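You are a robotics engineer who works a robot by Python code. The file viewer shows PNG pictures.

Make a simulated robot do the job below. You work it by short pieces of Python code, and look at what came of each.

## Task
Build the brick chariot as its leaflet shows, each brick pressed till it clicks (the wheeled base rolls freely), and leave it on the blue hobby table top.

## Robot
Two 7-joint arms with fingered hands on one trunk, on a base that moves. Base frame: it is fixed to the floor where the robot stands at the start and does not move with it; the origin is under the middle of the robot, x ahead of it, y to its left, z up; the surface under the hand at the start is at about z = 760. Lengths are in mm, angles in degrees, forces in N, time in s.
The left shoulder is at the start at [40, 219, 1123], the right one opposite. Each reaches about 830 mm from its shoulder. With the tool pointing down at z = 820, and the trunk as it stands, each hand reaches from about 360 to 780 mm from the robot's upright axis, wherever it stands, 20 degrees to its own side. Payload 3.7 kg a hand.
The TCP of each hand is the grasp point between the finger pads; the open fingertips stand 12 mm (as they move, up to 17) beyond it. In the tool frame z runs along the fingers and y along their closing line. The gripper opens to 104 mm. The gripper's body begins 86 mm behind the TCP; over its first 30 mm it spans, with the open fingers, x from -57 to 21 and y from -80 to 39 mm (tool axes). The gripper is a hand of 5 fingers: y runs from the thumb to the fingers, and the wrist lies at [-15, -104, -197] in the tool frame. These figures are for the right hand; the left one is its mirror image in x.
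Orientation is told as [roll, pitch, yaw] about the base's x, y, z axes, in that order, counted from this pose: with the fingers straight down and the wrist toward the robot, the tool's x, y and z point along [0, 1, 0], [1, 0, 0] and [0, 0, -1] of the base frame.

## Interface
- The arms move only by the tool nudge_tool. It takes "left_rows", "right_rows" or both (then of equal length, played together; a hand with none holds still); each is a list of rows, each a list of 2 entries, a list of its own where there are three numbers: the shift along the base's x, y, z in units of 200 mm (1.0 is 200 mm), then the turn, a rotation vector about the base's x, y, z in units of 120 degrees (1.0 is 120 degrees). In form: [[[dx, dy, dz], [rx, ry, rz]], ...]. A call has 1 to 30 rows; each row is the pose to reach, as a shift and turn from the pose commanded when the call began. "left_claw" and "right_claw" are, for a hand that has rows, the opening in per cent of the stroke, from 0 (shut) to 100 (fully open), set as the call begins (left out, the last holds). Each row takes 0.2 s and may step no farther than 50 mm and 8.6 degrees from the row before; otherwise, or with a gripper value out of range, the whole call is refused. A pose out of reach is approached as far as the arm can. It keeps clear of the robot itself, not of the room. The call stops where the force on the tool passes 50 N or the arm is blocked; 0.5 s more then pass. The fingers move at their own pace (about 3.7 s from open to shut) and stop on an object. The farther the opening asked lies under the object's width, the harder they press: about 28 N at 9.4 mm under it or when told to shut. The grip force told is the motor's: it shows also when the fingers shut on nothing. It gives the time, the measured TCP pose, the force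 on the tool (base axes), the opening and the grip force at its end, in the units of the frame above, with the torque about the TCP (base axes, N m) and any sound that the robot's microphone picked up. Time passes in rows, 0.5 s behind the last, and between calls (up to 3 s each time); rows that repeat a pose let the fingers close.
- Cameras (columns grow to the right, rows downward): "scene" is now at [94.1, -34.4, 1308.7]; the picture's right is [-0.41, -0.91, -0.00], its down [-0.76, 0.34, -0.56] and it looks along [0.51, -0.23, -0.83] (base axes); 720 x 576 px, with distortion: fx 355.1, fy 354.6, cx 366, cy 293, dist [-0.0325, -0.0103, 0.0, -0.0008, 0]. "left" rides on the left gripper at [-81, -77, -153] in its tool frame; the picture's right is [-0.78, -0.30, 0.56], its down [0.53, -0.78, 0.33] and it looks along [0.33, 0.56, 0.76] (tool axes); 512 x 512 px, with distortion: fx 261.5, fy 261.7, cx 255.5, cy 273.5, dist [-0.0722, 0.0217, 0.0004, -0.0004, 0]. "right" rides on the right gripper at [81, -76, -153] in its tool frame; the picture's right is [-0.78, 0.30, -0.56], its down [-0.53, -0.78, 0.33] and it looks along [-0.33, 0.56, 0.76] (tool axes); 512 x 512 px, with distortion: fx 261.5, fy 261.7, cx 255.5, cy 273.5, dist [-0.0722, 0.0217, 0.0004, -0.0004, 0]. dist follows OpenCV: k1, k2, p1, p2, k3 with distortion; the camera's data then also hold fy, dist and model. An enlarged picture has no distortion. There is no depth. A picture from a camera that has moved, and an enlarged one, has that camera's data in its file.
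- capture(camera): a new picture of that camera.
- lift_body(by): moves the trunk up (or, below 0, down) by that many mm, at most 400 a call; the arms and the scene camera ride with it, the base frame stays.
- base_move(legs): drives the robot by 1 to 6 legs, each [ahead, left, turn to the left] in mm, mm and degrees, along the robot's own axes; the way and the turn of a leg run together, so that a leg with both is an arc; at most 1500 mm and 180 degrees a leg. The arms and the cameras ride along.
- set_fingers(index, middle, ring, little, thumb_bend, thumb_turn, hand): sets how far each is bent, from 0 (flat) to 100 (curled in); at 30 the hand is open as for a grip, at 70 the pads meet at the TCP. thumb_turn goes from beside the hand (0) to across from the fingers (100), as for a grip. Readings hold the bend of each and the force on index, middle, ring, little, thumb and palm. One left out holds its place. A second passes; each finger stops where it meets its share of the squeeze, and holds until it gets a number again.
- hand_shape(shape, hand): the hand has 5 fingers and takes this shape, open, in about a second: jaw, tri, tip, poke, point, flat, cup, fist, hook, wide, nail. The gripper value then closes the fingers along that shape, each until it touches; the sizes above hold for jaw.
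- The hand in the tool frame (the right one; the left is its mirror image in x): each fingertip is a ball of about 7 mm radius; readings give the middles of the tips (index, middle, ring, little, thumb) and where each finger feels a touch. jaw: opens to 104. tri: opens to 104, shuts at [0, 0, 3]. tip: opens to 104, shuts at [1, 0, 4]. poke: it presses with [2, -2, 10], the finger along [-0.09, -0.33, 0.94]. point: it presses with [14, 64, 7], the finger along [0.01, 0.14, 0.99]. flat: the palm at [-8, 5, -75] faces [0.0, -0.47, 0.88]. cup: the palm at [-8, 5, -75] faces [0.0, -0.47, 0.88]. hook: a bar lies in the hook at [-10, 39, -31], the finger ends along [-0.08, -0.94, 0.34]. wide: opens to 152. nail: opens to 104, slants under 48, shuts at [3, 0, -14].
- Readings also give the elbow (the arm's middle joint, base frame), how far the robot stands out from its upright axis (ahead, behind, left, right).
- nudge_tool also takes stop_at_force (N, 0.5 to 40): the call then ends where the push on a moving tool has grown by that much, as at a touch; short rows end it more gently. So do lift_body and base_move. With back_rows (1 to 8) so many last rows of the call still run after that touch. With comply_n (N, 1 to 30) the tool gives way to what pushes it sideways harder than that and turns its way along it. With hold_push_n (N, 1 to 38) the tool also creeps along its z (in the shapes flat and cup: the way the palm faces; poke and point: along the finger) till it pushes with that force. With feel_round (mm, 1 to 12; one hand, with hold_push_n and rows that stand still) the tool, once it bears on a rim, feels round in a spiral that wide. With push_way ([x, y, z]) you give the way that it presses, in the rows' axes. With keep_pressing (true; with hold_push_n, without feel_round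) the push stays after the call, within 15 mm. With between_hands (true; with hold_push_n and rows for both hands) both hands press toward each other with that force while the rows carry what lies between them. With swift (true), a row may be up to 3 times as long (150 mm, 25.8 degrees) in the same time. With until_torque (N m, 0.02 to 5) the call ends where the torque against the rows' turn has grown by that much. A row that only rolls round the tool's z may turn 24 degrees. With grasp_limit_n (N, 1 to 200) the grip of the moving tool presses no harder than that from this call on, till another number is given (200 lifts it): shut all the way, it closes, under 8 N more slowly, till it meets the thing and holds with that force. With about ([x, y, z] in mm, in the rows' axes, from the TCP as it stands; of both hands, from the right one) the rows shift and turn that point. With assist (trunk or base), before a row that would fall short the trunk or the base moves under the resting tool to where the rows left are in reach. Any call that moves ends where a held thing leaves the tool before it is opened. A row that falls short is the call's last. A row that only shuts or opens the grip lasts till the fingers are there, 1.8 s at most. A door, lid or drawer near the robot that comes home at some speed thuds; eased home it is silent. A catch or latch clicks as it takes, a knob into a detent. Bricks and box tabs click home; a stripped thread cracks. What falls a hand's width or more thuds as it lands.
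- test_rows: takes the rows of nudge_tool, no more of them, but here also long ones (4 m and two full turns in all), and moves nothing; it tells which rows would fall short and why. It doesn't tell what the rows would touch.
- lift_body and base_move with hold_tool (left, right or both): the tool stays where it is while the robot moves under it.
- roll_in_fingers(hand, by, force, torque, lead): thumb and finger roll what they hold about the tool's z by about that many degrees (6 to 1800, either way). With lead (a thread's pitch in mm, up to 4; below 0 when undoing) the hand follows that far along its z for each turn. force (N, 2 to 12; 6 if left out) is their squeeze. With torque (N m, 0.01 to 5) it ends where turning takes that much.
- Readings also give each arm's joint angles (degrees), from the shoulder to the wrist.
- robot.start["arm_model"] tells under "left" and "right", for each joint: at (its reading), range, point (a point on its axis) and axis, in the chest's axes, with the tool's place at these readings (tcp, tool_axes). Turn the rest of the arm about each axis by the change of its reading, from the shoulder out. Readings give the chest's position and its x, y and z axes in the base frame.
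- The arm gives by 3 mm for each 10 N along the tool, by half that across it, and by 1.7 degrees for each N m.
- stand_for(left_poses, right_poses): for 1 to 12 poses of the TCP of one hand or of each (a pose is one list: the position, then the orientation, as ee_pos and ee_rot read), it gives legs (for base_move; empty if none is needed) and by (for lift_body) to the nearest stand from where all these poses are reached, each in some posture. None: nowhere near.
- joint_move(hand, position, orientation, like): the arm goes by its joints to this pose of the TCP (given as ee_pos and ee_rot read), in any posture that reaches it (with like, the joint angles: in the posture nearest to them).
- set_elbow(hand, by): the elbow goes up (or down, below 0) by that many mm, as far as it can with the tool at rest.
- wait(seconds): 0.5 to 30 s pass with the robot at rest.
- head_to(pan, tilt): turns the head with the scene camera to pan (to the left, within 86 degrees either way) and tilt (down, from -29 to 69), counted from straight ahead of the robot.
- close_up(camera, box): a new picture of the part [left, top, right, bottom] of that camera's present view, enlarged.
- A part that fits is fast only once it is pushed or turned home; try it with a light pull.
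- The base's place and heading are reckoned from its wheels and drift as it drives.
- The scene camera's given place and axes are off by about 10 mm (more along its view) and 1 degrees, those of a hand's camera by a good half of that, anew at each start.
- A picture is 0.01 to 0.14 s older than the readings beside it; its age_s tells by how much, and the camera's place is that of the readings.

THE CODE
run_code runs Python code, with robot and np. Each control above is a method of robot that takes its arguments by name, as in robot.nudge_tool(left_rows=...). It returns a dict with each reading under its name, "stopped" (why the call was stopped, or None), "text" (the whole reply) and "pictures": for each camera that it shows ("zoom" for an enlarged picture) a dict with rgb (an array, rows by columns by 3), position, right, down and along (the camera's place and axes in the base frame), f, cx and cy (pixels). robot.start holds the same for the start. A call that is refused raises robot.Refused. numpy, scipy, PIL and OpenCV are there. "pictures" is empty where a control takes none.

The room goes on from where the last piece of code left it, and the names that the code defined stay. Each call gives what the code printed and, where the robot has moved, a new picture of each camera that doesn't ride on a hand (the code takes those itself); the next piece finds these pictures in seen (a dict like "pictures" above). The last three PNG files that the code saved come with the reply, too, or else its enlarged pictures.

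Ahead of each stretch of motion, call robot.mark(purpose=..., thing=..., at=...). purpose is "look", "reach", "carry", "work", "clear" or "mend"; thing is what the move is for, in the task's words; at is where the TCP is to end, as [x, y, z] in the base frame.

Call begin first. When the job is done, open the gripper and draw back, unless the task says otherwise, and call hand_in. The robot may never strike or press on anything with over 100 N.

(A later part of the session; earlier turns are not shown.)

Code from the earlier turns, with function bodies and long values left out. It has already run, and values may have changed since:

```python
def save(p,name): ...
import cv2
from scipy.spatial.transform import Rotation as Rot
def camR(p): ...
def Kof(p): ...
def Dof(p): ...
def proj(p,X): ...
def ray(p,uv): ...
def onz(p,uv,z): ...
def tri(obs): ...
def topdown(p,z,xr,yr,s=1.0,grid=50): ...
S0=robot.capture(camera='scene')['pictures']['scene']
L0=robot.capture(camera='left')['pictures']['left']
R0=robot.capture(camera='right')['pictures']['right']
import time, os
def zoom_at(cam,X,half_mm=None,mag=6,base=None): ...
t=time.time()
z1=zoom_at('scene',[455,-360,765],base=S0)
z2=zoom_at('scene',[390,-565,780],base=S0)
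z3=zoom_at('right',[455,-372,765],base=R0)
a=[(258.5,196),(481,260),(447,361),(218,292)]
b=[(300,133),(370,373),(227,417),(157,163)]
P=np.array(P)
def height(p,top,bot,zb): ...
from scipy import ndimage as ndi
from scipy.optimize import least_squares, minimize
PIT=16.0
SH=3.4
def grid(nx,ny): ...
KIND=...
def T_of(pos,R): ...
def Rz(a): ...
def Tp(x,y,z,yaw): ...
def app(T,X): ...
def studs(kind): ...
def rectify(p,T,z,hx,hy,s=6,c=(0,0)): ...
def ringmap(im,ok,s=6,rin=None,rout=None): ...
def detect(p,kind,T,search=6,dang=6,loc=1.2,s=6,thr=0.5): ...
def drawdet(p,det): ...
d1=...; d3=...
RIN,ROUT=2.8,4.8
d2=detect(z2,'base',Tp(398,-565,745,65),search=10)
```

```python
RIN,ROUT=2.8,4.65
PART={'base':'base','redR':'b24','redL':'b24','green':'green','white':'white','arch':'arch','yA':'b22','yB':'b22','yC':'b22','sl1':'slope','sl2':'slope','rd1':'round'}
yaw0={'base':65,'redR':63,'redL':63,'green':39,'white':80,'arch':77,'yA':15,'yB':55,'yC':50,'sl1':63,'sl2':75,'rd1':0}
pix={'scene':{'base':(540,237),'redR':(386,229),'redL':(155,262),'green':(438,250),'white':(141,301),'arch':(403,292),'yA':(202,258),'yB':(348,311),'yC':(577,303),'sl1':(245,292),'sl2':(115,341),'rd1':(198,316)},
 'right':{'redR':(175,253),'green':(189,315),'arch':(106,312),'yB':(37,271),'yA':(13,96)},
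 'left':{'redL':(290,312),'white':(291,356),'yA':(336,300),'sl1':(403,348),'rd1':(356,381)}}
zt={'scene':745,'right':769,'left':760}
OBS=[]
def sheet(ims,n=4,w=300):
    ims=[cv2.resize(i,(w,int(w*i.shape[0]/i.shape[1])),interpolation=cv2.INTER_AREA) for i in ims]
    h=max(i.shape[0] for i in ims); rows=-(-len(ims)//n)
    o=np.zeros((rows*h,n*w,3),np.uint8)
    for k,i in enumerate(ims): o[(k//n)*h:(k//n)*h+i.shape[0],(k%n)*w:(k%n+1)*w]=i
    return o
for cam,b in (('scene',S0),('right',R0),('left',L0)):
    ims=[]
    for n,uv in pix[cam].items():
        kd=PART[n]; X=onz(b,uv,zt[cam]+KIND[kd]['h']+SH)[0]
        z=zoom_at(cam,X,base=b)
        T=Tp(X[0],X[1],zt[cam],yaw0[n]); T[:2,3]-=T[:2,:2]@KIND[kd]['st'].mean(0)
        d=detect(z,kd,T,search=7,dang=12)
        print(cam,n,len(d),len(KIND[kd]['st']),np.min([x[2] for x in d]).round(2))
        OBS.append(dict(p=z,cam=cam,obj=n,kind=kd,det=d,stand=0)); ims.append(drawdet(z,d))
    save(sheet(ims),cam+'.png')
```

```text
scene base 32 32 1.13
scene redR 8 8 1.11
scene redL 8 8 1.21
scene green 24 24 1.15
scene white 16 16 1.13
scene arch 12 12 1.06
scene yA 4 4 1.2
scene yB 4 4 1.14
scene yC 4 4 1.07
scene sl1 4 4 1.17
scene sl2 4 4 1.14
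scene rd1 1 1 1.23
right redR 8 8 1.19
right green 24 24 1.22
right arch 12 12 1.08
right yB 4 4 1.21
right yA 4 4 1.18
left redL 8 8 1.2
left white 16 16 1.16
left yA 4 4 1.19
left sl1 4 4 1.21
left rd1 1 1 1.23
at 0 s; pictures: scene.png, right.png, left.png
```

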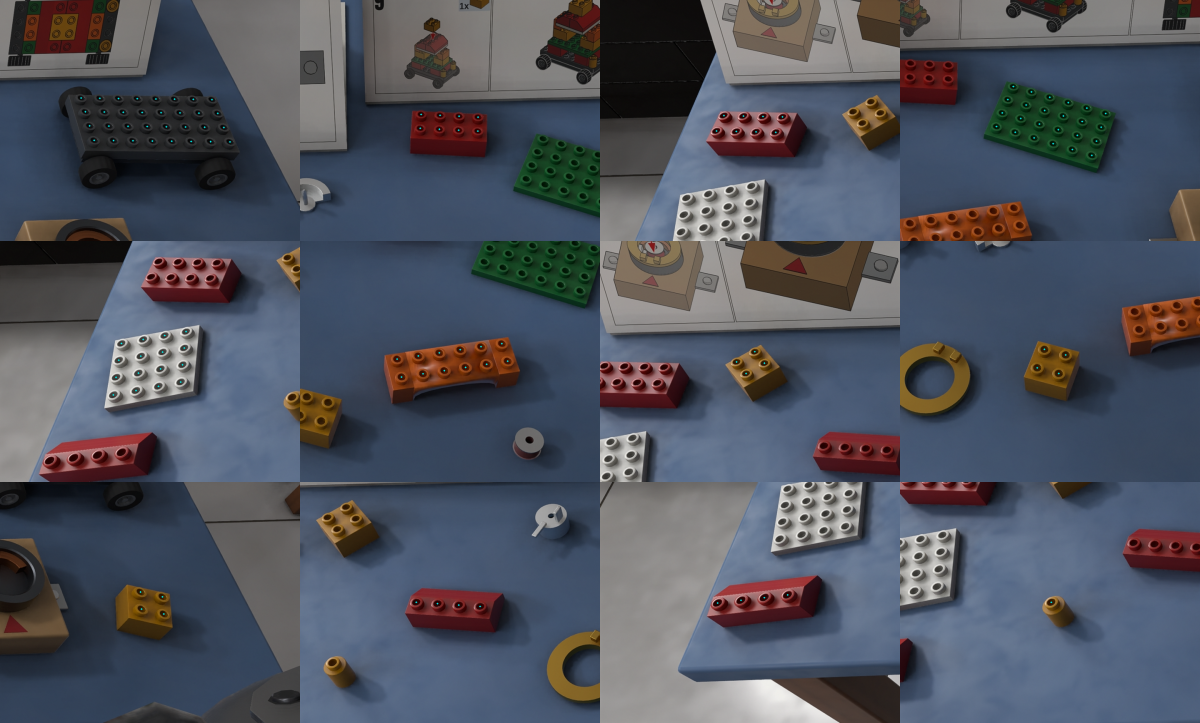

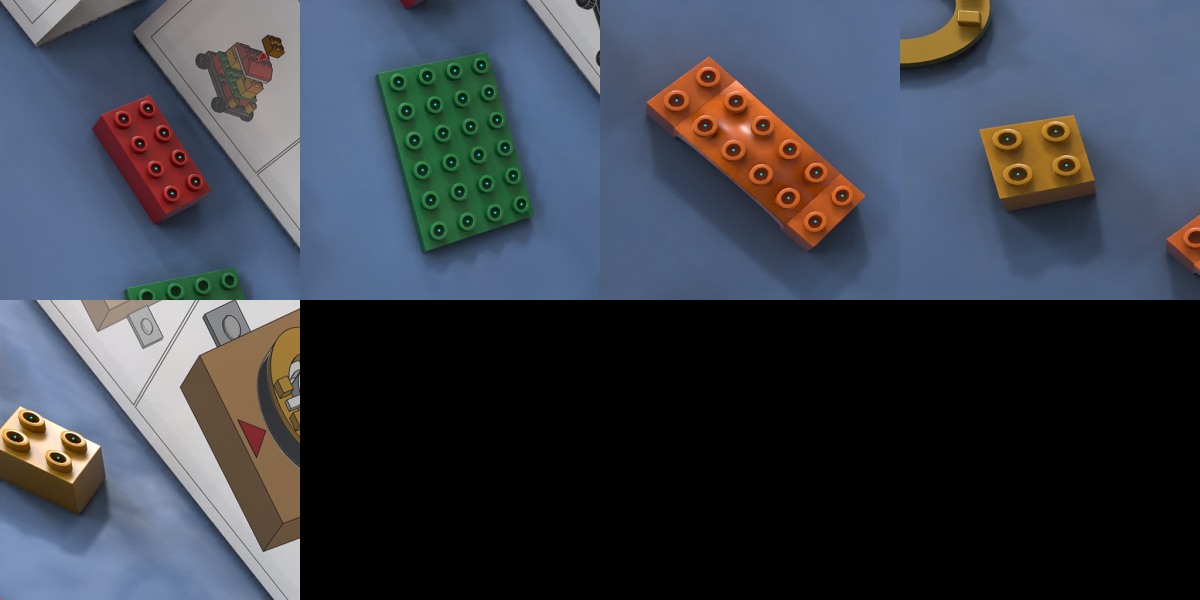

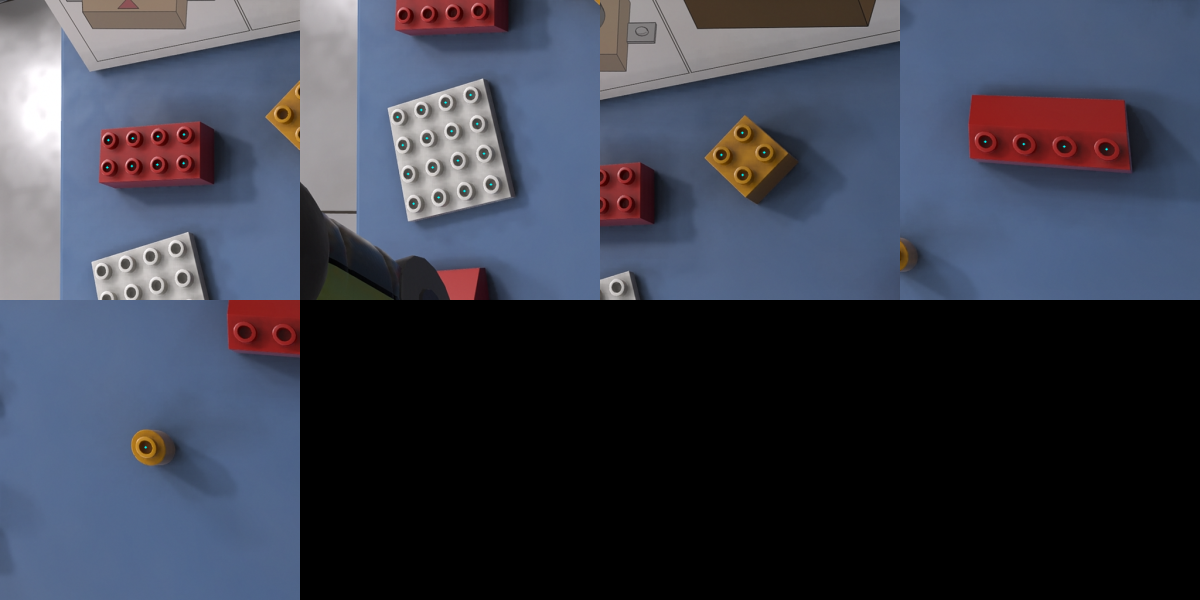

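```python
CAL={c:np.zeros(6) for c in('scene','left','right')}
def corr(p,c=None,cal=None):
    cal=CAL[c or p['cam']] if cal is None else cal
    R=camR(p); U,_,V=np.linalg.svd(R); R=U@V
    q=dict(p); q['position']=np.array(p['position'])+cal[:3]@R
    R2=Rot.from_rotvec(np.radians(cal[3:6])).as_matrix().T@R
    q['right'],q['down'],q['along']=R2
    return q
POSE={}
for o in OBS:
    if o['cam']=='scene':
        X=onz(o['p'],[d[1] for d in o['det']],755+KIND[o['kind']]['h']+SH).mean(0)
        POSE[o['obj']]=np.array([X[0],X[1],yaw0[o['obj']]])
G=dict(zt=760.,hb=30.,scale=1.0)
STAND={0:np.zeros(3)}
def ba(obs,ref=0,ztprior=(760,4),verbose=True,scale_sig=1e-4,extra=None):
    objs=sorted({o['obj'] for o in obs}); cams=list(CAL); stands=[s for s in sorted({o['stand'] for o in obs}) if s!=ref]
    x0=np.r_[np.concatenate([CAL[c] for c in cams]),G['zt'],G['hb'],G['scale'],np.concatenate([POSE[o] for o in objs]),np.concatenate([STAND.get(s,np.zeros(3)) for s in stands]+[[]])]
    def un(x):
        cal={c:x[6*i:6*i+6] for i,c in enumerate(cams)}; g=dict(zt=x[18],hb=x[19],scale=x[20])
        po={o:x[21+3*i:24+3*i] for i,o in enumerate(objs)}; k=21+3*len(objs)
        st={s:x[k+3*i:k+3*i+3] for i,s in enumerate(stands)}; st[ref]=np.zeros(3)
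        return cal,g,po,st
    def res(x,split=False):
        cal,g,po,st=un(x); r=[]
        for o in obs:
            P=studs(o['kind'])[[d[0] for d in o['det']]]*g['scale']
            if o['kind']=='base': P[:,2]=g['hb']+SH
            q=po[o['obj']]; s=st[o['stand']]
            X=app(Tp(s[0],s[1],0,s[2])@Tp(q[0],q[1],g['zt'],q[2]),P)
            pc=corr(o['p'],cal=cal[o['cam']])
            dist=(X.mean(0)-pc['position'])@pc['along']
            e=(proj(pc,X)-np.array([d[1] for d in o['det']]))*dist/pc['f']
            r.append(e if split else e.ravel()/0.15/max(1,np.sqrt(len(e)/8)))
        if split: return r
        for c in cams:
            k=1 if c=='scene' else 0.6
            r.append(cal[c]/(k*np.array([7,7,10,.7,.7,.7])))
        r.append([(g['zt']-ztprior[0])/ztprior[1],(g['scale']-1)/scale_sig,(g['hb']-30)/20])
        r.append([(po[o][2]-POSE[o][2])/30 for o in objs])
        if extra: r.append(extra(cal))
        return np.concatenate(r)
    s=least_squares(res,x0,loss='soft_l1',f_scale=2.0,x_scale='jac')
    cal,g,po,st=un(s.x); CAL.update(cal);G.update(g);POSE.update(po);STAND.update(st); KIND['base']['h']=g['hb']
    sd=np.sqrt(np.diag(np.linalg.inv(s.jac.T@s.jac)))
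    if verbose:
        for i,c in enumerate(cams): print(c,cal[c],sd[6*i:6*i+6])
        print(g,sd[18:21],st)
        for i,o in enumerate(objs): print(o,po[o],sd[21+3*i:24+3*i])
        print([(o['cam'][0],o['obj'],float(np.sqrt((e**2).mean()).round(2))) for o,e in zip(obs,res(s.x,True))])
ba(OBS,scale_sig=0.02)
```

```text
scene [  7.63   4.54 -21.32   0.1    0.69   0.16] [3.38 3.   5.03 0.06 0.17 0.25]
left [-0.01 -2.68  0.51 -0.27 -0.3   0.32] [3.47 3.25 3.34 0.21 0.18 0.24]
right [-3.76 -1.11  6.25 -0.3   0.27 -0.57] [3.44 3.04 3.73 0.18 0.14 0.23]
{'zt': np.float64(761.5474260866389), 'hb': np.float64(31.91219087356556), 'scale': np.float64(1.0003174976737534)} [3.63 0.98 0.01] {0: array([0., 0., 0.])}
arch [ 378.6  -256.21   75.53] [3.47 3.31 0.31]
base [ 374.53 -574.3    64.67] [4.23 5.09 0.31]
green [ 447.94 -376.07   43.35] [3.74 3.85 0.31]
rd1 [482.7   98.98  -0.  ] [ 3.7   3.78 30.  ]
redL [641.2  157.15  63.94] [4.43 4.3  0.32]
redR [ 532.16 -295.78   61.8 ] [3.83 3.59 0.32]
sl1 [505.02   8.67  61.02] [3.66 3.45 0.35]
sl2 [501.46 236.65  73.09] [4.02 4.59 0.39]
white [569.3  195.69  79.13] [4.17 4.4  0.31]
yA [614.37  68.78  17.33] [4.16 3.83 0.37]
yB [ 382.5  -146.79   48.53] [3.39 3.12 0.39]
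yC [ 221.82 -536.67   49.57] [4.27 4.79 0.5 ]
[('s', 'base', 0.02), ('s', 'redR', 0.03), ('s', 'redL', 0.04), ('s', 'green', 0.03), ('s', 'white', 0.04), ('s', 'arch', 0.04), ('s', 'yA', 0.03), ('s', 'yB', 0.02), ('s', 'yC', 0.01), ('s', 'sl1', 0.03), ('s', 'sl2', 0.03), ('s', 'rd1', 0.04), ('r', 'redR', 0.03), ('r', 'green', 0.02), ('r', 'arch', 0.02), ('r', 'yB', 0.01), ('r', 'yA', 0.02), ('l', 'redL', 0.03), ('l', 'white', 0.03), ('l', 'yA', 0.04), ('l', 'sl1', 0.02), ('l', 'rd1', 0.03)]
at 0 s; pictures: none, as the robot has not moved
```

```python
Sc=corr(S0,'scene');Rc=corr(R0,'right');Lc=corr(L0,'left')
E=onz(Sc,[(86,368),(300,361.5),(560,353)],761);print(E)
TH=np.degrees(np.arctan2(-(E[0,0]-E[2,0]),E[0,1]-E[2,1]));print(TH)
W2T=Tp(0,0,0,-TH)
for n,q in POSE.items(): print(n,app(W2T,[q[0],q[1],0])[0,:2],q[2]-TH)
print('edge',app(W2T,E))
X,e=tri([(Sc,(348,66)),(Rc,(291,110))]);print('leaf top left',app(W2T,X),e)
print('leaf bottom',app(W2T,onz(Sc,[(352,222),(537,218),(344,241),(145,247)],761)))
for n,uv in dict(ring=(300,317),bobbin=(435,326),half=(327,260),case=(286,260),blockTL=(489,284),blockBR=(541,324)).items(): print(n,app(W2T,onz(Sc,uv,761)))
def topdownT(p,z,xr,yr,s=1.0,grid=50,T=None):
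    q=dict(p);T=W2T if T is None else T
    q['position']=app(T,p['position'])[0]
    for k in('right','down','along'): q[k]=T[:3,:3]@p[k]
    return topdown(q,z,xr,yr,s,grid)
save(topdownT(Sc,761,(280,720),(-540,500),1.2),'s.png')
```

```text
[[ 476.24  299.98  761.  ]
 [ 337.91  -37.54  761.  ]
 [ 163.53 -452.68  761.  ]]
-22.56176275386636
base [ 566.21 -386.65] 87.22997276954293
redR [604.92 -68.96] 84.35837598374997
redL [531.84 391.14] 86.50462600423907
green [ 557.95 -175.42] 65.91604278848712
white [450.65 399.15] 101.69371005583926
arch [447.93 -91.34] 98.09352179441422
yA [540.96 299.23] 39.89025932163261
yB [409.55  11.21] 71.08755424844603
yC [ 410.75 -410.49] 72.12777531076772
sl1 [463.05 201.78] 83.57842881096923
sl2 [372.28 410.94] 95.65671042685946
rd1 [407.78 276.6 ] 22.561762753866354
edge [[ 324.7   459.74  761.  ]
 [ 326.45   94.98  761.  ]
 [ 324.7  -355.29  761.  ]]
leaf top left [[ 801.47    0.26 1021.49]] [np.float64(2.408105123534642), np.float64(2.408105123534316)]
leaf bottom [[ 652.64    1.44  761.  ]
 [ 654.25 -417.82  761.  ]
 [ 596.87   19.35  761.  ]
 [ 595.43  439.76  761.  ]]
ring [[413.62 100.47 761.  ]]
bobbin [[ 386.33 -143.65  761.  ]]
half [[546.12  54.17 761.  ]]
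case [[548.96 137.62 761.  ]]
blockTL [[ 475.42 -263.79  761.  ]]
blockBR [[ 383.09 -339.4   761.  ]]
at 0 s; pictures: s.png
```

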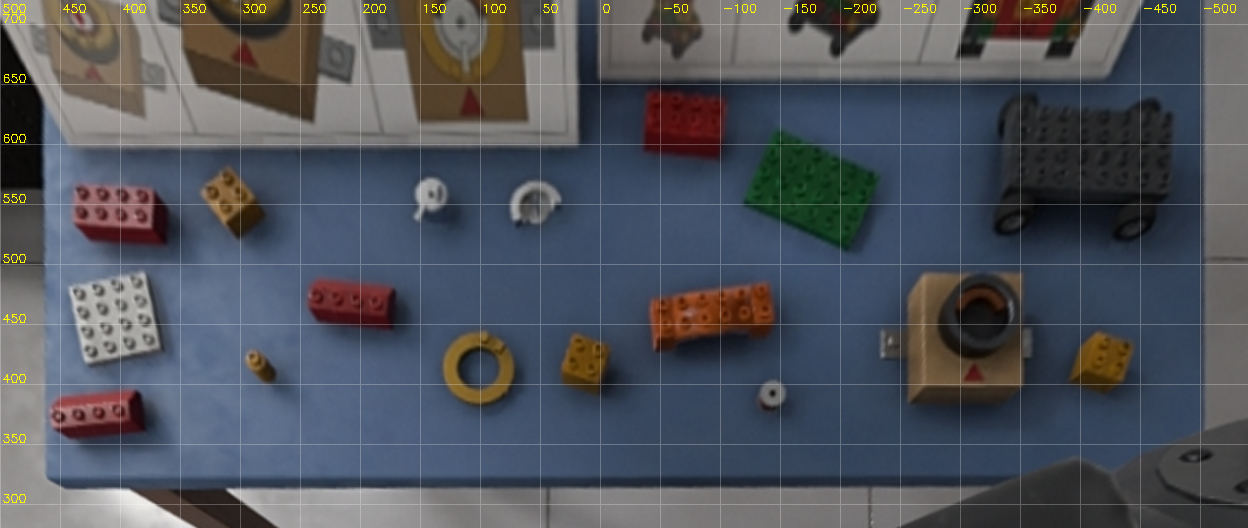

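```python
AM=robot.start['arm_model']
R0T=np.array([[0,1,0],[1,0,0],[0,0,-1]],float).T
def Rrpy(rpy): return Rot.from_euler('xyz',rpy,degrees=True).as_matrix()@R0T
def rpyR(R): return Rot.from_matrix(R@R0T.T).as_euler('xyz',degrees=True)
def fk(h,q):
    m=AM[h]; R=np.eye(3); t=np.zeros(3); pts=[];axs=[]
    for i in range(7):
        a=np.array(m['axis'][i]);a/=np.linalg.norm(a);p=np.array(m['point'][i])
        pts.append(R@p+t);axs.append(R@a)
        Ri=cv2.Rodrigues(a*np.radians(q[i]-m['at'][i]))[0]
        t=t+R@(p-Ri@p);R=R@Ri
    return R@np.array(m['tcp'])+t,R@np.array(m['tool_axes']).T,np.array(pts),np.array(axs)
def ik(h,pos,Rt,q0,it=60,k0=0.05):
    rg=np.array(AM[h]['range']);q=np.array(q0,float)
    for i in range(it):
        p,R,pts,axs=fk(h,q)
        e=np.r_[(pos-p)/300,Rot.from_matrix(Rt@R.T).as_rotvec()]
        J=np.c_[np.cross(axs,p-pts)/300,axs].T
        Ji=J.T@np.linalg.inv(J@J.T+1e-3*np.eye(6))
        u=(q-rg.mean(1))/(np.ptp(rg,axis=1)/2)
        dq=Ji@e+(np.eye(7)-np.linalg.pinv(J)@J)@(-k0*u**5*4)*(i<it-10)
        dq*=min(1,0.3/ (abs(dq).max()+1e-9))
        q=np.clip(q+np.degrees(dq),rg[:,0]+1,rg[:,1]-1)
    p,R,pts,axs=fk(h,q)
    return q,np.linalg.norm(pos-p)+3*np.degrees(np.linalg.norm(Rot.from_matrix(Rt@R.T).as_rotvec())),pts,np.minimum(q-rg[:,0],rg[:,1]-q).min()
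CH=np.array([1.5,-2.2,1121.9])
def scan(h,P,yaws):
    q0,_,_,_=ik(h,np.array(P)-CH,Rrpy([0,0,0]),AM[h]['at'])
    out={}
    for seq in ([y for y in yaws if y>=0],[y for y in yaws if y<0][::-1]):
        q=q0
        for y in seq:
            q,e,pts,mg=ik(h,np.array(P)-CH,Rrpy([0,0,y]),q,40); out[y]=(int(mg) if e<1 else 'X')
    print(h,P,[(y,out[y]) for y in yaws])
Y=list(range(-135,136,22))
Y=[-135,-112,-90,-68,-45,-22,0,22,45,68,90,112,135]
for P in ([555,-45,810],[555,-45,900],[605,-69,775],[532,391,775],[372,411,775],[463,202,775],[408,277,775]): scan('left',P,Y)
for P in ([555,-45,810],[555,-45,900],[566,-387,790],[558,-175,770],[448,-91,775],[410,11,775],[410,-410,775],[463,202,775]): scan('right',P,Y)
```

```text
left [555, -45, 810] [(-135, 'X'), (-112, 'X'), (-90, 'X'), (-68, 'X'), (-45, 22), (-22, 34), (0, 28), (22, 21), (45, 12), (68, 2), (90, 'X'), (112, 'X'), (135, 'X')]
left [555, -45, 900] [(-135, 'X'), (-112, 'X'), (-90, 'X'), (-68, 'X'), (-45, 18), (-22, 36), (0, 30), (22, 22), (45, 13), (68, 4), (90, 'X'), (112, 'X'), (135, 'X')]
left [605, -69, 775] [(-135, 'X'), (-112, 'X'), (-90, 'X'), (-68, 'X'), (-45, 2), (-22, 24), (0, 19), (22, 10), (45, 'X'), (68, 'X'), (90, 'X'), (112, 'X'), (135, 'X')]
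left [532, 391, 775] [(-135, 'X'), (-112, 'X'), (-90, 'X'), (-68, 'X'), (-45, 'X'), (-22, 'X'), (0, 32), (22, 26), (45, 24), (68, 33), (90, 25), (112, 19), (135, 14)]
left [372, 411, 775] [(-135, 'X'), (-112, 'X'), (-90, 'X'), (-68, 'X'), (-45, 'X'), (-22, 'X'), (0, 22), (22, 11), (45, 12), (68, 19), (90, 15), (112, 13), (135, 13)]
left [463, 202, 775] [(-135, 'X'), (-112, 'X'), (-90, 'X'), (-68, 'X'), (-45, 3), (-22, 25), (0, 14), (22, 16), (45, 26), (68, 21), (90, 19), (112, 16), (135, 14)]
left [408, 277, 775] [(-135, 'X'), (-112, 'X'), (-90, 'X'), (-68, 'X'), (-45, 'X'), (-22, 22), (0, 12), (22, 8), (45, 17), (68, 18), (90, 17), (112, 16), (135, 15)]
right [555, -45, 810] [(-135, 'X'), (-112, 'X'), (-90, 12), (-68, 20), (-45, 28), (-22, 36), (0, 31), (22, 36), (45, 13), (68, 'X'), (90, 'X'), (112, 'X'), (135, 'X')]
right [555, -45, 900] [(-135, 'X'), (-112, 'X'), (-90, 9), (-68, 17), (-45, 26), (-22, 34), (0, 42), (22, 45), (45, 10), (68, 'X'), (90, 'X'), (112, 'X'), (135, 'X')]
right [566, -387, 790] [(-135, 12), (-112, 19), (-90, 26), (-68, 34), (-45, 29), (-22, 30), (0, 28), (22, 'X'), (45, 'X'), (68, 'X'), (90, 'X'), (112, 'X'), (135, 'X')]
right [558, -175, 770] [(-135, 'X'), (-112, 13), (-90, 20), (-68, 26), (-45, 34), (-22, 25), (0, 24), (22, 37), (45, 'X'), (68, 'X'), (90, 'X'), (112, 'X'), (135, 'X')]
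right [448, -91, 775] [(-135, 13), (-112, 15), (-90, 18), (-68, 21), (-45, 25), (-22, 26), (0, 15), (22, 17), (45, 31), (68, 'X'), (90, 'X'), (112, 'X'), (135, 'X')]
right [410, 11, 775] [(-135, 11), (-112, 11), (-90, 12), (-68, 14), (-45, 18), (-22, 25), (0, 23), (22, 15), (45, 22), (68, 23), (90, 'X'), (112, 'X'), (135, 'X')]
right [410, -410, 775] [(-135, 14), (-112, 15), (-90, 17), (-68, 21), (-45, 13), (-22, 16), (0, 29), (22, 'X'), (45, 'X'), (68, 'X'), (90, 'X'), (112, 'X'), (135, 'X')]
right [463, 202, 775] [(-135, 'X'), (-112, 'X'), (-90, 'X'), (-68, 'X'), (-45, 'X'), (-22, 'X'), (0, 2), (22, 9), (45, 14), (68, 3), (90, 'X'), (112, 'X'), (135, 'X')]
at 0 s; pictures: none, as the robot has not moved
```

```python
for h,P,ys in(('left',[463,202,775],[0,-22,-45,-68,-96]),('left',[463,202,775],[0,45,84]),('right',[555,-45,810],[0,-45,-90]),('right',[555,-45,810],[0,45,68,90])):
    q=AM[h]['at']
    for y in ys:
        q,e,pts,mg=ik(h,np.array(P)-CH,Rrpy([0,0,y]),q);print(h,y,q.round(),round(e,1),(pts[3]+CH).round())
rng=np.random.default_rng(0)
for h,P,y in(('left',[463,202,775],-96),('left',[372,411,775],-84),('left',[555,-45,900],0)):
    rg=np.array(AM[h]['range']);seen_=[]
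    for i in range(14):
        q,e,pts,mg=ik(h,np.array(P)-CH,Rrpy([0,0,y]),rng.uniform(rg[:,0],rg[:,1]),100)
        if e<1 and not any(abs(q-s).max()<15 for s in seen_): seen_.append(q);print(h,P,y,q.round(),round(mg),(pts[3]+CH).round())
r=robot.test_rows(left_rows=[[[(463-512)/200,(202-74)/200,(800-1080)/200],[0,0,-96/120]]]);print(r['text'])
```

```text
left 0 [  66.   55.  -91.  117. -149.   65. -103.] 0.0 [ 220.  467. 1040.]
left -22 [  67.   60.  -92.  114. -138.   47. -131.] 0.0 [ 204.  482. 1053.]
left -45 [  86.   59. -114.  107. -109.   28. -168.] 0.0 [ 220.  480. 1100.]
left -68 [  54.   54.  -66.   95.  -89.   54. -171.] 175.3 [ 207.  464. 1009.]
left -96 [  50.   37.  -48.   74.  -89.   83. -171.] 300.0 [249. 398. 964.]
left 0 [  66.   55.  -91.  117. -149.   65. -103.] 0.0 [ 220.  467. 1040.]
left 45 [  86.   37. -115.  111. -134.   88.  -50.] 0.0 [ 303.  394. 1096.]
left 84 [  91.   25. -120.   95. -107.   95.  -22.] 0.0 [ 336.  335. 1116.]
right 0 [  85.   21. -105.   91. -134.   65.  -95.] 0.0 [ 341. -318. 1093.]
right -45 [  90.    5. -113.   76. -117.   86.  -57.] 0.0 [ 358. -229. 1118.]
right -90 [  85.  -10. -112.   42. -100.  102.  -38.] 0.0 [ 347. -146. 1090.]
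right 0 [  85.   21. -105.   91. -134.   65.  -95.] 0.0 [ 341. -318. 1093.]
right 45 [  88.   28. -109.   86. -104.   35. -158.] 0.0 [ 329. -352. 1107.]
right 68 [  71.   26.  -80.   73.  -90.   53. -171.] 136.0 [ 319. -342. 1033.]
right 90 [  68.   12.  -61.   48.  -89.   74. -171.] 270.7 [ 334. -271. 1014.]
left [463, 202, 775] -96 [  95.  -22.  128.   84.  -85.  -89. -158.] 1 [ 340.  114. 1139.]
left [463, 202, 775] -96 [ 52.  47. -60.  84. -80.  74. 109.] 41 [228. 438. 989.]
left [463, 202, 775] -96 [ 47.  44. -50.  84.  95. -79. -70.] 36 [223. 428. 969.]
left [372, 411, 775] -84 [ 14.  70. -21.  86. 108. -79. -87.] 36 [  86.  514. 1014.]
left [372, 411, 775] -84 [ 55.  80. -77.  86. -55.  65.  86.] 50 [ 104.  527. 1082.]
left [372, 411, 775] -84 [ 95.   7. 125.  86.  86.  92.   6.] 22 [ 353.  274. 1136.]
left [372, 411, 775] -84 [-57. 119.   5.  86.  -8.  50.  57.] 9 [ 181.  495. 1191.]
left [372, 411, 775] -84 [ 24.  75. -37.  86. -65.  73.  91.] 42 [  92.  522. 1044.]
left [555, -45, 900] 0 [ 85.   9. -88.  84.  49. -82.  77.] 32 [ 355.  247. 1093.]
left [555, -45, 900] 0 [  98.    7. -105.   84. -118.   70.  -94.] 30 [ 355.  240. 1161.]
left hand would fall short: row 1 (row 1: joint 7 at its end (1 is at the shoulder); short by 153.0 mm and 47.0 degrees; another posture of the arm reaches the last pose; with assist the robot looks for a place from which the rows are in reach)
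left fingertips at the last pose, as now bent (base frame): [[450.0, 147.0, 798.0], [467.0, 144.0, 797.0], [484.0, 142.0, 801.0], [499.0, 143.0, 820.0], [468.0, 263.0, 799.0]]
at 0 s; pictures: scene
```

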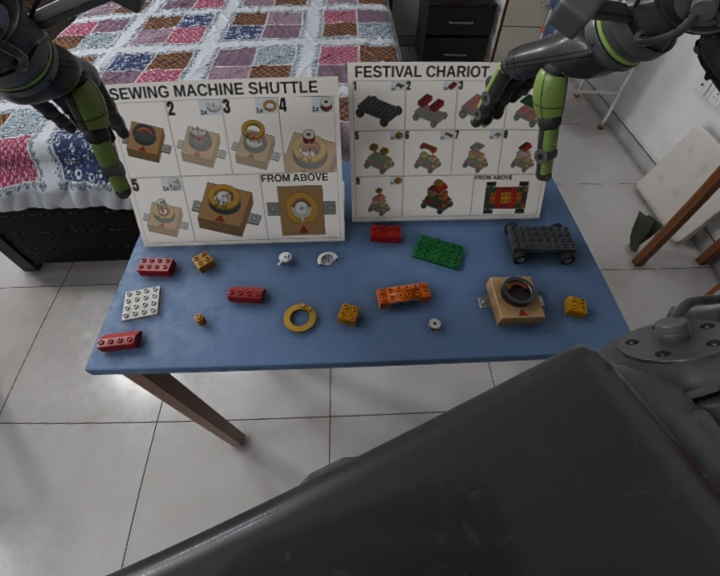

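```python
QB=np.array([60,30,-65,95,60,-80,50.])
def scan(h,P,yaws,q0=QB,ch=None,show=False):
    ch=CH if ch is None else ch
    q0,_,_,_=ik(h,np.array(P)-ch,Rrpy([0,0,0]),q0)
    out={}
    for seq in ([y for y in yaws if y>=0],[y for y in yaws if y<0][::-1]):
        q=q0
        for y in seq:
            q,e,pts,mg=ik(h,np.array(P)-ch,Rrpy([0,0,y]),q,40); out[y]=(int(mg) if e<1 else 'X')
            if show: print(y,q.round(),(pts[3]+ch).round())
    print(h,P,[(y,out[y]) for y in yaws])
for P in ([555,-45,810],[555,-45,900],[605,-69,775],[532,391,775],[372,411,775],[463,202,775],[408,277,775]): scan('left',P,Y)
for P in ([555,-45,810],[555,-45,900],[605,-69,775],[566,-387,790],[558,-175,770],[448,-91,775],[410,11,775],[410,-410,775],[463,202,775]): scan('right',P,Y)
scan('right',[555,-45,810],Y,show=True)
```

```text
left [555, -45, 810] [(-135, 'X'), (-112, 16), (-90, 29), (-68, 36), (-45, 38), (-22, 35), (0, 30), (22, 23), (45, 14), (68, 3), (90, 'X'), (112, 'X'), (135, 'X')]
left [555, -45, 900] [(-135, 'X'), (-112, 21), (-90, 31), (-68, 37), (-45, 39), (-22, 37), (0, 31), (22, 24), (45, 15), (68, 5), (90, 'X'), (112, 'X'), (135, 'X')]
left [605, -69, 775] [(-135, 'X'), (-112, 'X'), (-90, 'X'), (-68, 21), (-45, 26), (-22, 25), (0, 20), (22, 11), (45, 'X'), (68, 'X'), (90, 'X'), (112, 'X'), (135, 'X')]
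left [532, 391, 775] [(-135, 'X'), (-112, 'X'), (-90, 22), (-68, 38), (-45, 56), (-22, 61), (0, 52), (22, 49), (45, 35), (68, 21), (90, 13), (112, 10), (135, 9)]
left [372, 411, 775] [(-135, 15), (-112, 22), (-90, 36), (-68, 43), (-45, 41), (-22, 32), (0, 24), (22, 19), (45, 18), (68, 19), (90, 8), (112, 5), (135, 'X')]
left [463, 202, 775] [(-135, 22), (-112, 32), (-90, 45), (-68, 46), (-45, 37), (-22, 29), (0, 26), (22, 25), (45, 12), (68, 8), (90, 9), (112, 'X'), (135, 'X')]
left [408, 277, 775] [(-135, 22), (-112, 31), (-90, 45), (-68, 39), (-45, 30), (-22, 22), (0, 17), (22, 16), (45, 14), (68, 5), (90, 5), (112, 'X'), (135, 'X')]
right [555, -45, 810] [(-135, 'X'), (-112, 'X'), (-90, 8), (-68, 12), (-45, 16), (-22, 24), (0, 37), (22, 50), (45, 51), (68, 48), (90, 42), (112, 29), (135, 'X')]
right [555, -45, 900] [(-135, 'X'), (-112, 'X'), (-90, 6), (-68, 13), (-45, 19), (-22, 25), (0, 35), (22, 47), (45, 53), (68, 50), (90, 38), (112, 25), (135, 8)]
right [605, -69, 775] [(-135, 'X'), (-112, 'X'), (-90, 'X'), (-68, 17), (-45, 22), (-22, 32), (0, 42), (22, 46), (45, 46), (68, 41), (90, 26), (112, 'X'), (135, 'X')]
right [566, -387, 790] [(-135, 10), (-112, 11), (-90, 15), (-68, 22), (-45, 35), (-22, 51), (0, 59), (22, 65), (45, 52), (68, 34), (90, 'X'), (112, 'X'), (135, 'X')]
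right [558, -175, 770] [(-135, 'X'), (-112, 8), (-90, 10), (-68, 12), (-45, 19), (-22, 32), (0, 47), (22, 52), (45, 60), (68, 54), (90, 38), (112, 24), (135, 'X')]
right [448, -91, 775] [(-135, 'X'), (-112, 'X'), (-90, 3), (-68, 9), (-45, 8), (-22, 15), (0, 27), (22, 28), (45, 32), (68, 41), (90, 51), (112, 39), (135, 27)]
right [410, 11, 775] [(-135, 'X'), (-112, 'X'), (-90, 'X'), (-68, 9), (-45, 8), (-22, 10), (0, 21), (22, 29), (45, 31), (68, 37), (90, 46), (112, 45), (135, 33)]
right [410, -410, 775] [(-135, 2), (-112, 7), (-90, 9), (-68, 18), (-45, 25), (-22, 25), (0, 30), (22, 37), (45, 48), (68, 50), (90, 31), (112, 20), (135, 14)]
right [463, 202, 775] [(-135, 'X'), (-112, 'X'), (-90, 'X'), (-68, 'X'), (-45, 'X'), (-22, 'X'), (0, 4), (22, 11), (45, 16), (68, 17), (90, 13), (112, 3), (135, 'X')]
0 [ 67.  22. -80.  91.  34. -77.  70.] [ 318. -322. 1007.]
22 [ 66.  27. -78.  91.  43. -63.  45.] [ 308. -347. 1008.]
45 [ 65.  29. -75.  86.  62. -55.  11.] [ 304. -355. 1009.]
68 [ 65.  26. -69.  75.  82. -59. -28.] [ 309. -341. 1004.]
90 [ 66.  19. -65.  61.  93. -71. -59.] [ 322. -307. 1005.]
112 [ 70.  10. -65.  41.  99. -85. -87.] [ 340. -255. 1025.]
135 [  75.   -2.  -64.   20.   94. -100. -114.] [ 348. -193. 1049.]
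-22 [ 70.  16. -84.  86.  34. -90.  92.] [ 333. -288. 1018.]
-45 [ 76.   8. -92.  76.  44. -98. 114.] [ 348. -245. 1048.]
-68 [  81.   -0.  -99.   61.   59. -102.  131.] [ 353. -199. 1071.]
-90 [  81.   -9. -100.   42.   68. -107.  141.] [ 346. -152. 1071.]
-112 [  78.  -20.  -88.   15.   60. -111.  145.] [ 326.  -95. 1062.]
-135 [  78.  -14.  -84.   20.   69. -114.  168.] [ 338. -125. 1064.]
right [555, -45, 810] [(-135, 'X'), (-112, 'X'), (-90, 8), (-68, 12), (-45, 16), (-22, 24), (0, 37), (22, 50), (45, 51), (68, 48), (90, 42), (112, 29), (135, 'X')]
at 0 s; pictures: none, as the robot has not moved
```

```python
robot.mark(purpose='reach',thing='brick chariot parts on the blue hobby table',at=[193,-453,1079])
r=robot.base_move(legs=[[0,0,-22.3]]);print(r['text'])
```

```text
time: 1.7
left_ee_pos: [503.6, -121.9, 1079.6]
left_ee_rot: [0.1, 0.1, -22.0]
left_force: [0.1, 0.4, 0.4]
left_moment: [-0.01, 0.02, 0.0]
left_grip_width: 103.7
left_gripper_force: 0.0
left_shape: jaw
left_bend: [30.0, 30.0, 30.0, 30.0, 30.0, 97.0]
left_finger forces: [0.1, 0.1, 0.0, 0.0, 0.0, 0.0]
left_fingertips: [[-6.5, 57.5, 3.6], [11.5, 59.7, 4.0], [27.9, 60.1, -0.4], [43.0, 56.6, -19.1], [0.5, -59.0, 2.0]]
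left_joint angles: [96.1, 27.5, -68.2, 101.3, -115.7, 100.8, -113.9]
left_elbow: [434.9, 201.4, 1159.9]
right_ee_pos: [194.1, -452.8, 1077.4]
right_ee_rot: [0.1, 0.2, -22.0]
right_force: [-0.1, 0.6, 0.3]
right_moment: [0.01, -0.02, 0.03]
right_grip_width: 103.9
right_gripper_force: 0.1
right_shape: jaw
right_bend: [30.0, 30.0, 30.0, 30.0, 30.0, 97.0]
right_finger forces: [0.0, 0.0, 0.0, 0.0, 0.0, 0.0]
right_fingertips: [[6.9, 57.9, 2.7], [-10.7, 58.2, 3.7], [-28.3, 59.4, -0.6], [-42.9, 57.5, -19.2], [0.0, -58.7, 1.8]]
right_joint angles: [37.5, 86.0, 1.9, 130.6, -91.5, 94.5, -139.5]
right_elbow: [-135.4, -524.5, 1117.5]
trunk travel left (down, up): [-360.0, 112.0]
robot x, y, heading: [3.5, -1.1, -21.7]
stands out: [589.0, 368.0, 418.0, 606.0]
chest position: [1.1, -2.4, 1121.9]
chest axes: [[0.9273, -0.3743, -0.0014], [0.3743, 0.9273, 0.0011], [0.0009, -0.0015, 1.0]]
head pan, tilt: [-24.3, 56.1]
at 2 s; pictures: scene
```

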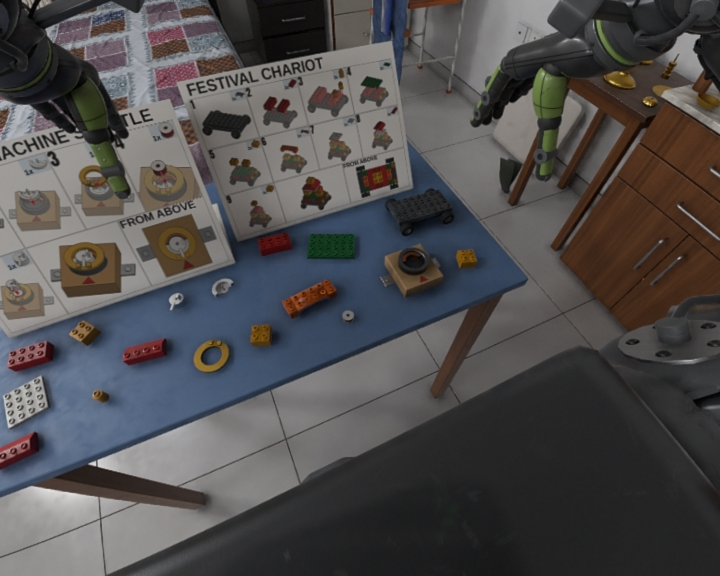

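```python
ST=r
def cap(c):
    p=robot.capture(camera=c)['pictures'][c];p['cam']=c;return p
S1,L1,R1=cap('scene'),cap('left'),cap('right')
a=robot.close_up(camera='scene',box=[295,55,405,135])['pictures']['zoom']
b=robot.close_up(camera='scene',box=[305,100,415,180])['pictures']['zoom']
save(a,'a.png');save(b,'b.png');save(np.hstack([L1['rgb'],R1['rgb']]),'c.png')
```

```text
at 2 s; pictures: a.png, b.png, c.png
```

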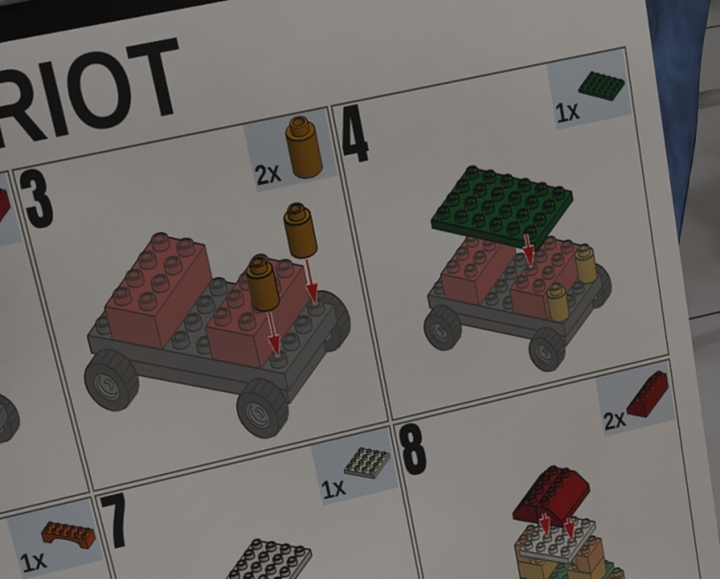

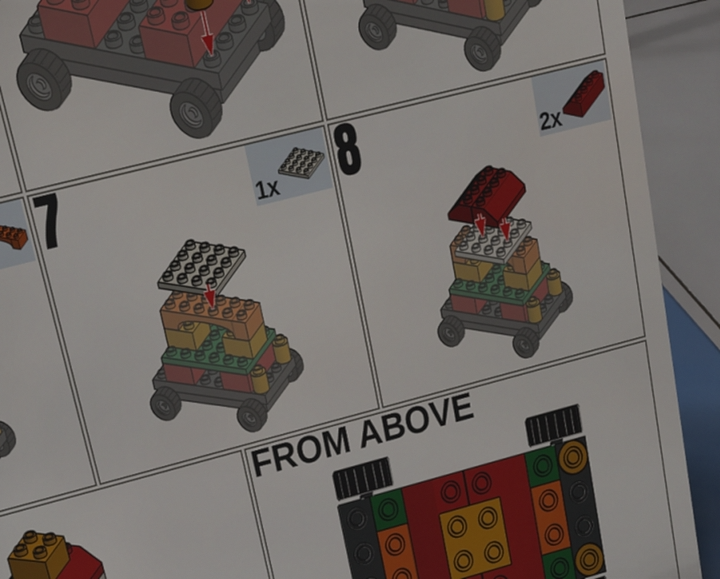

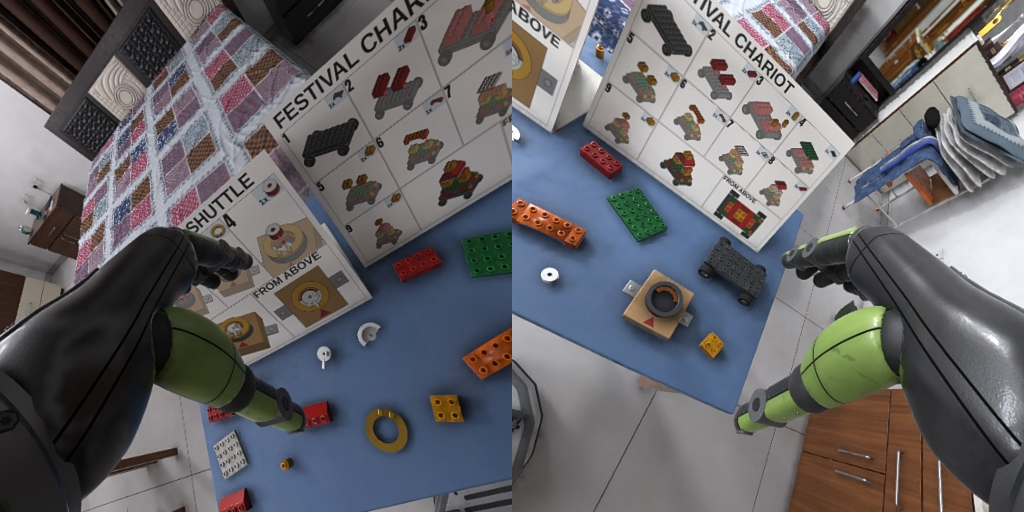

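```python
zr2=robot.close_up(camera='right',box=[45,8,131,94])['pictures']['zoom'];zr2['cam']='right'
zz=robot.close_up(camera='right',box=[0,0,170,170])['pictures']['zoom'];zz['cam']='right'
print(app(W2T,onz(corr(R1),(88,46),761+22.6)))
print(app(W2T,onz(corr(S1),[(410,146),(526,279)],761)))
```

```text
[[829.92  97.27 783.6 ]]
[[ 806.16 -496.18  761.  ]
 [ 322.3  -497.92  761.  ]]
at 2 s; pictures: 050_zoom.png, 051_zoom.png
```

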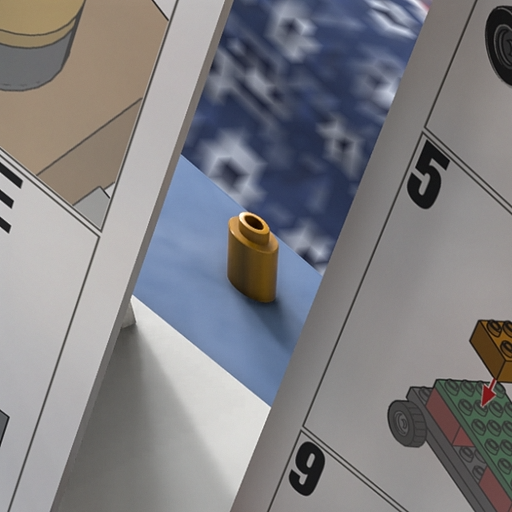

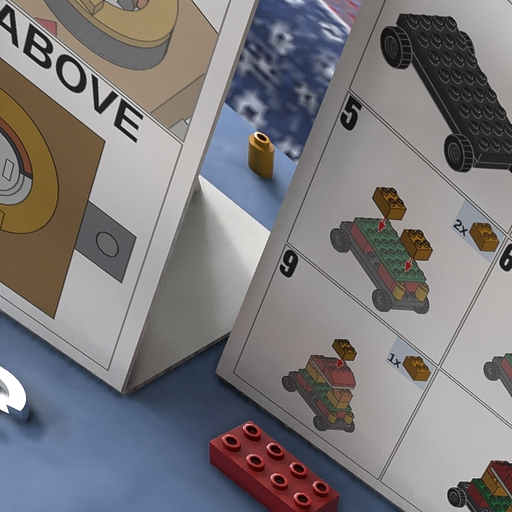

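```python
save(topdownT(corr(L0,'left'),0,(-300,1600),(-300,2200),0.42,200),'a.png')
save(topdownT(corr(S0,'scene'),0,(-300,1600),(-1500,1500),0.36,200),'b.png')
save(cv2.resize(L0['rgb'],None,fx=2,fy=2,interpolation=cv2.INTER_CUBIC),'c.png')
```

```text
at 2 s; pictures: a.png, b.png, c.png
```

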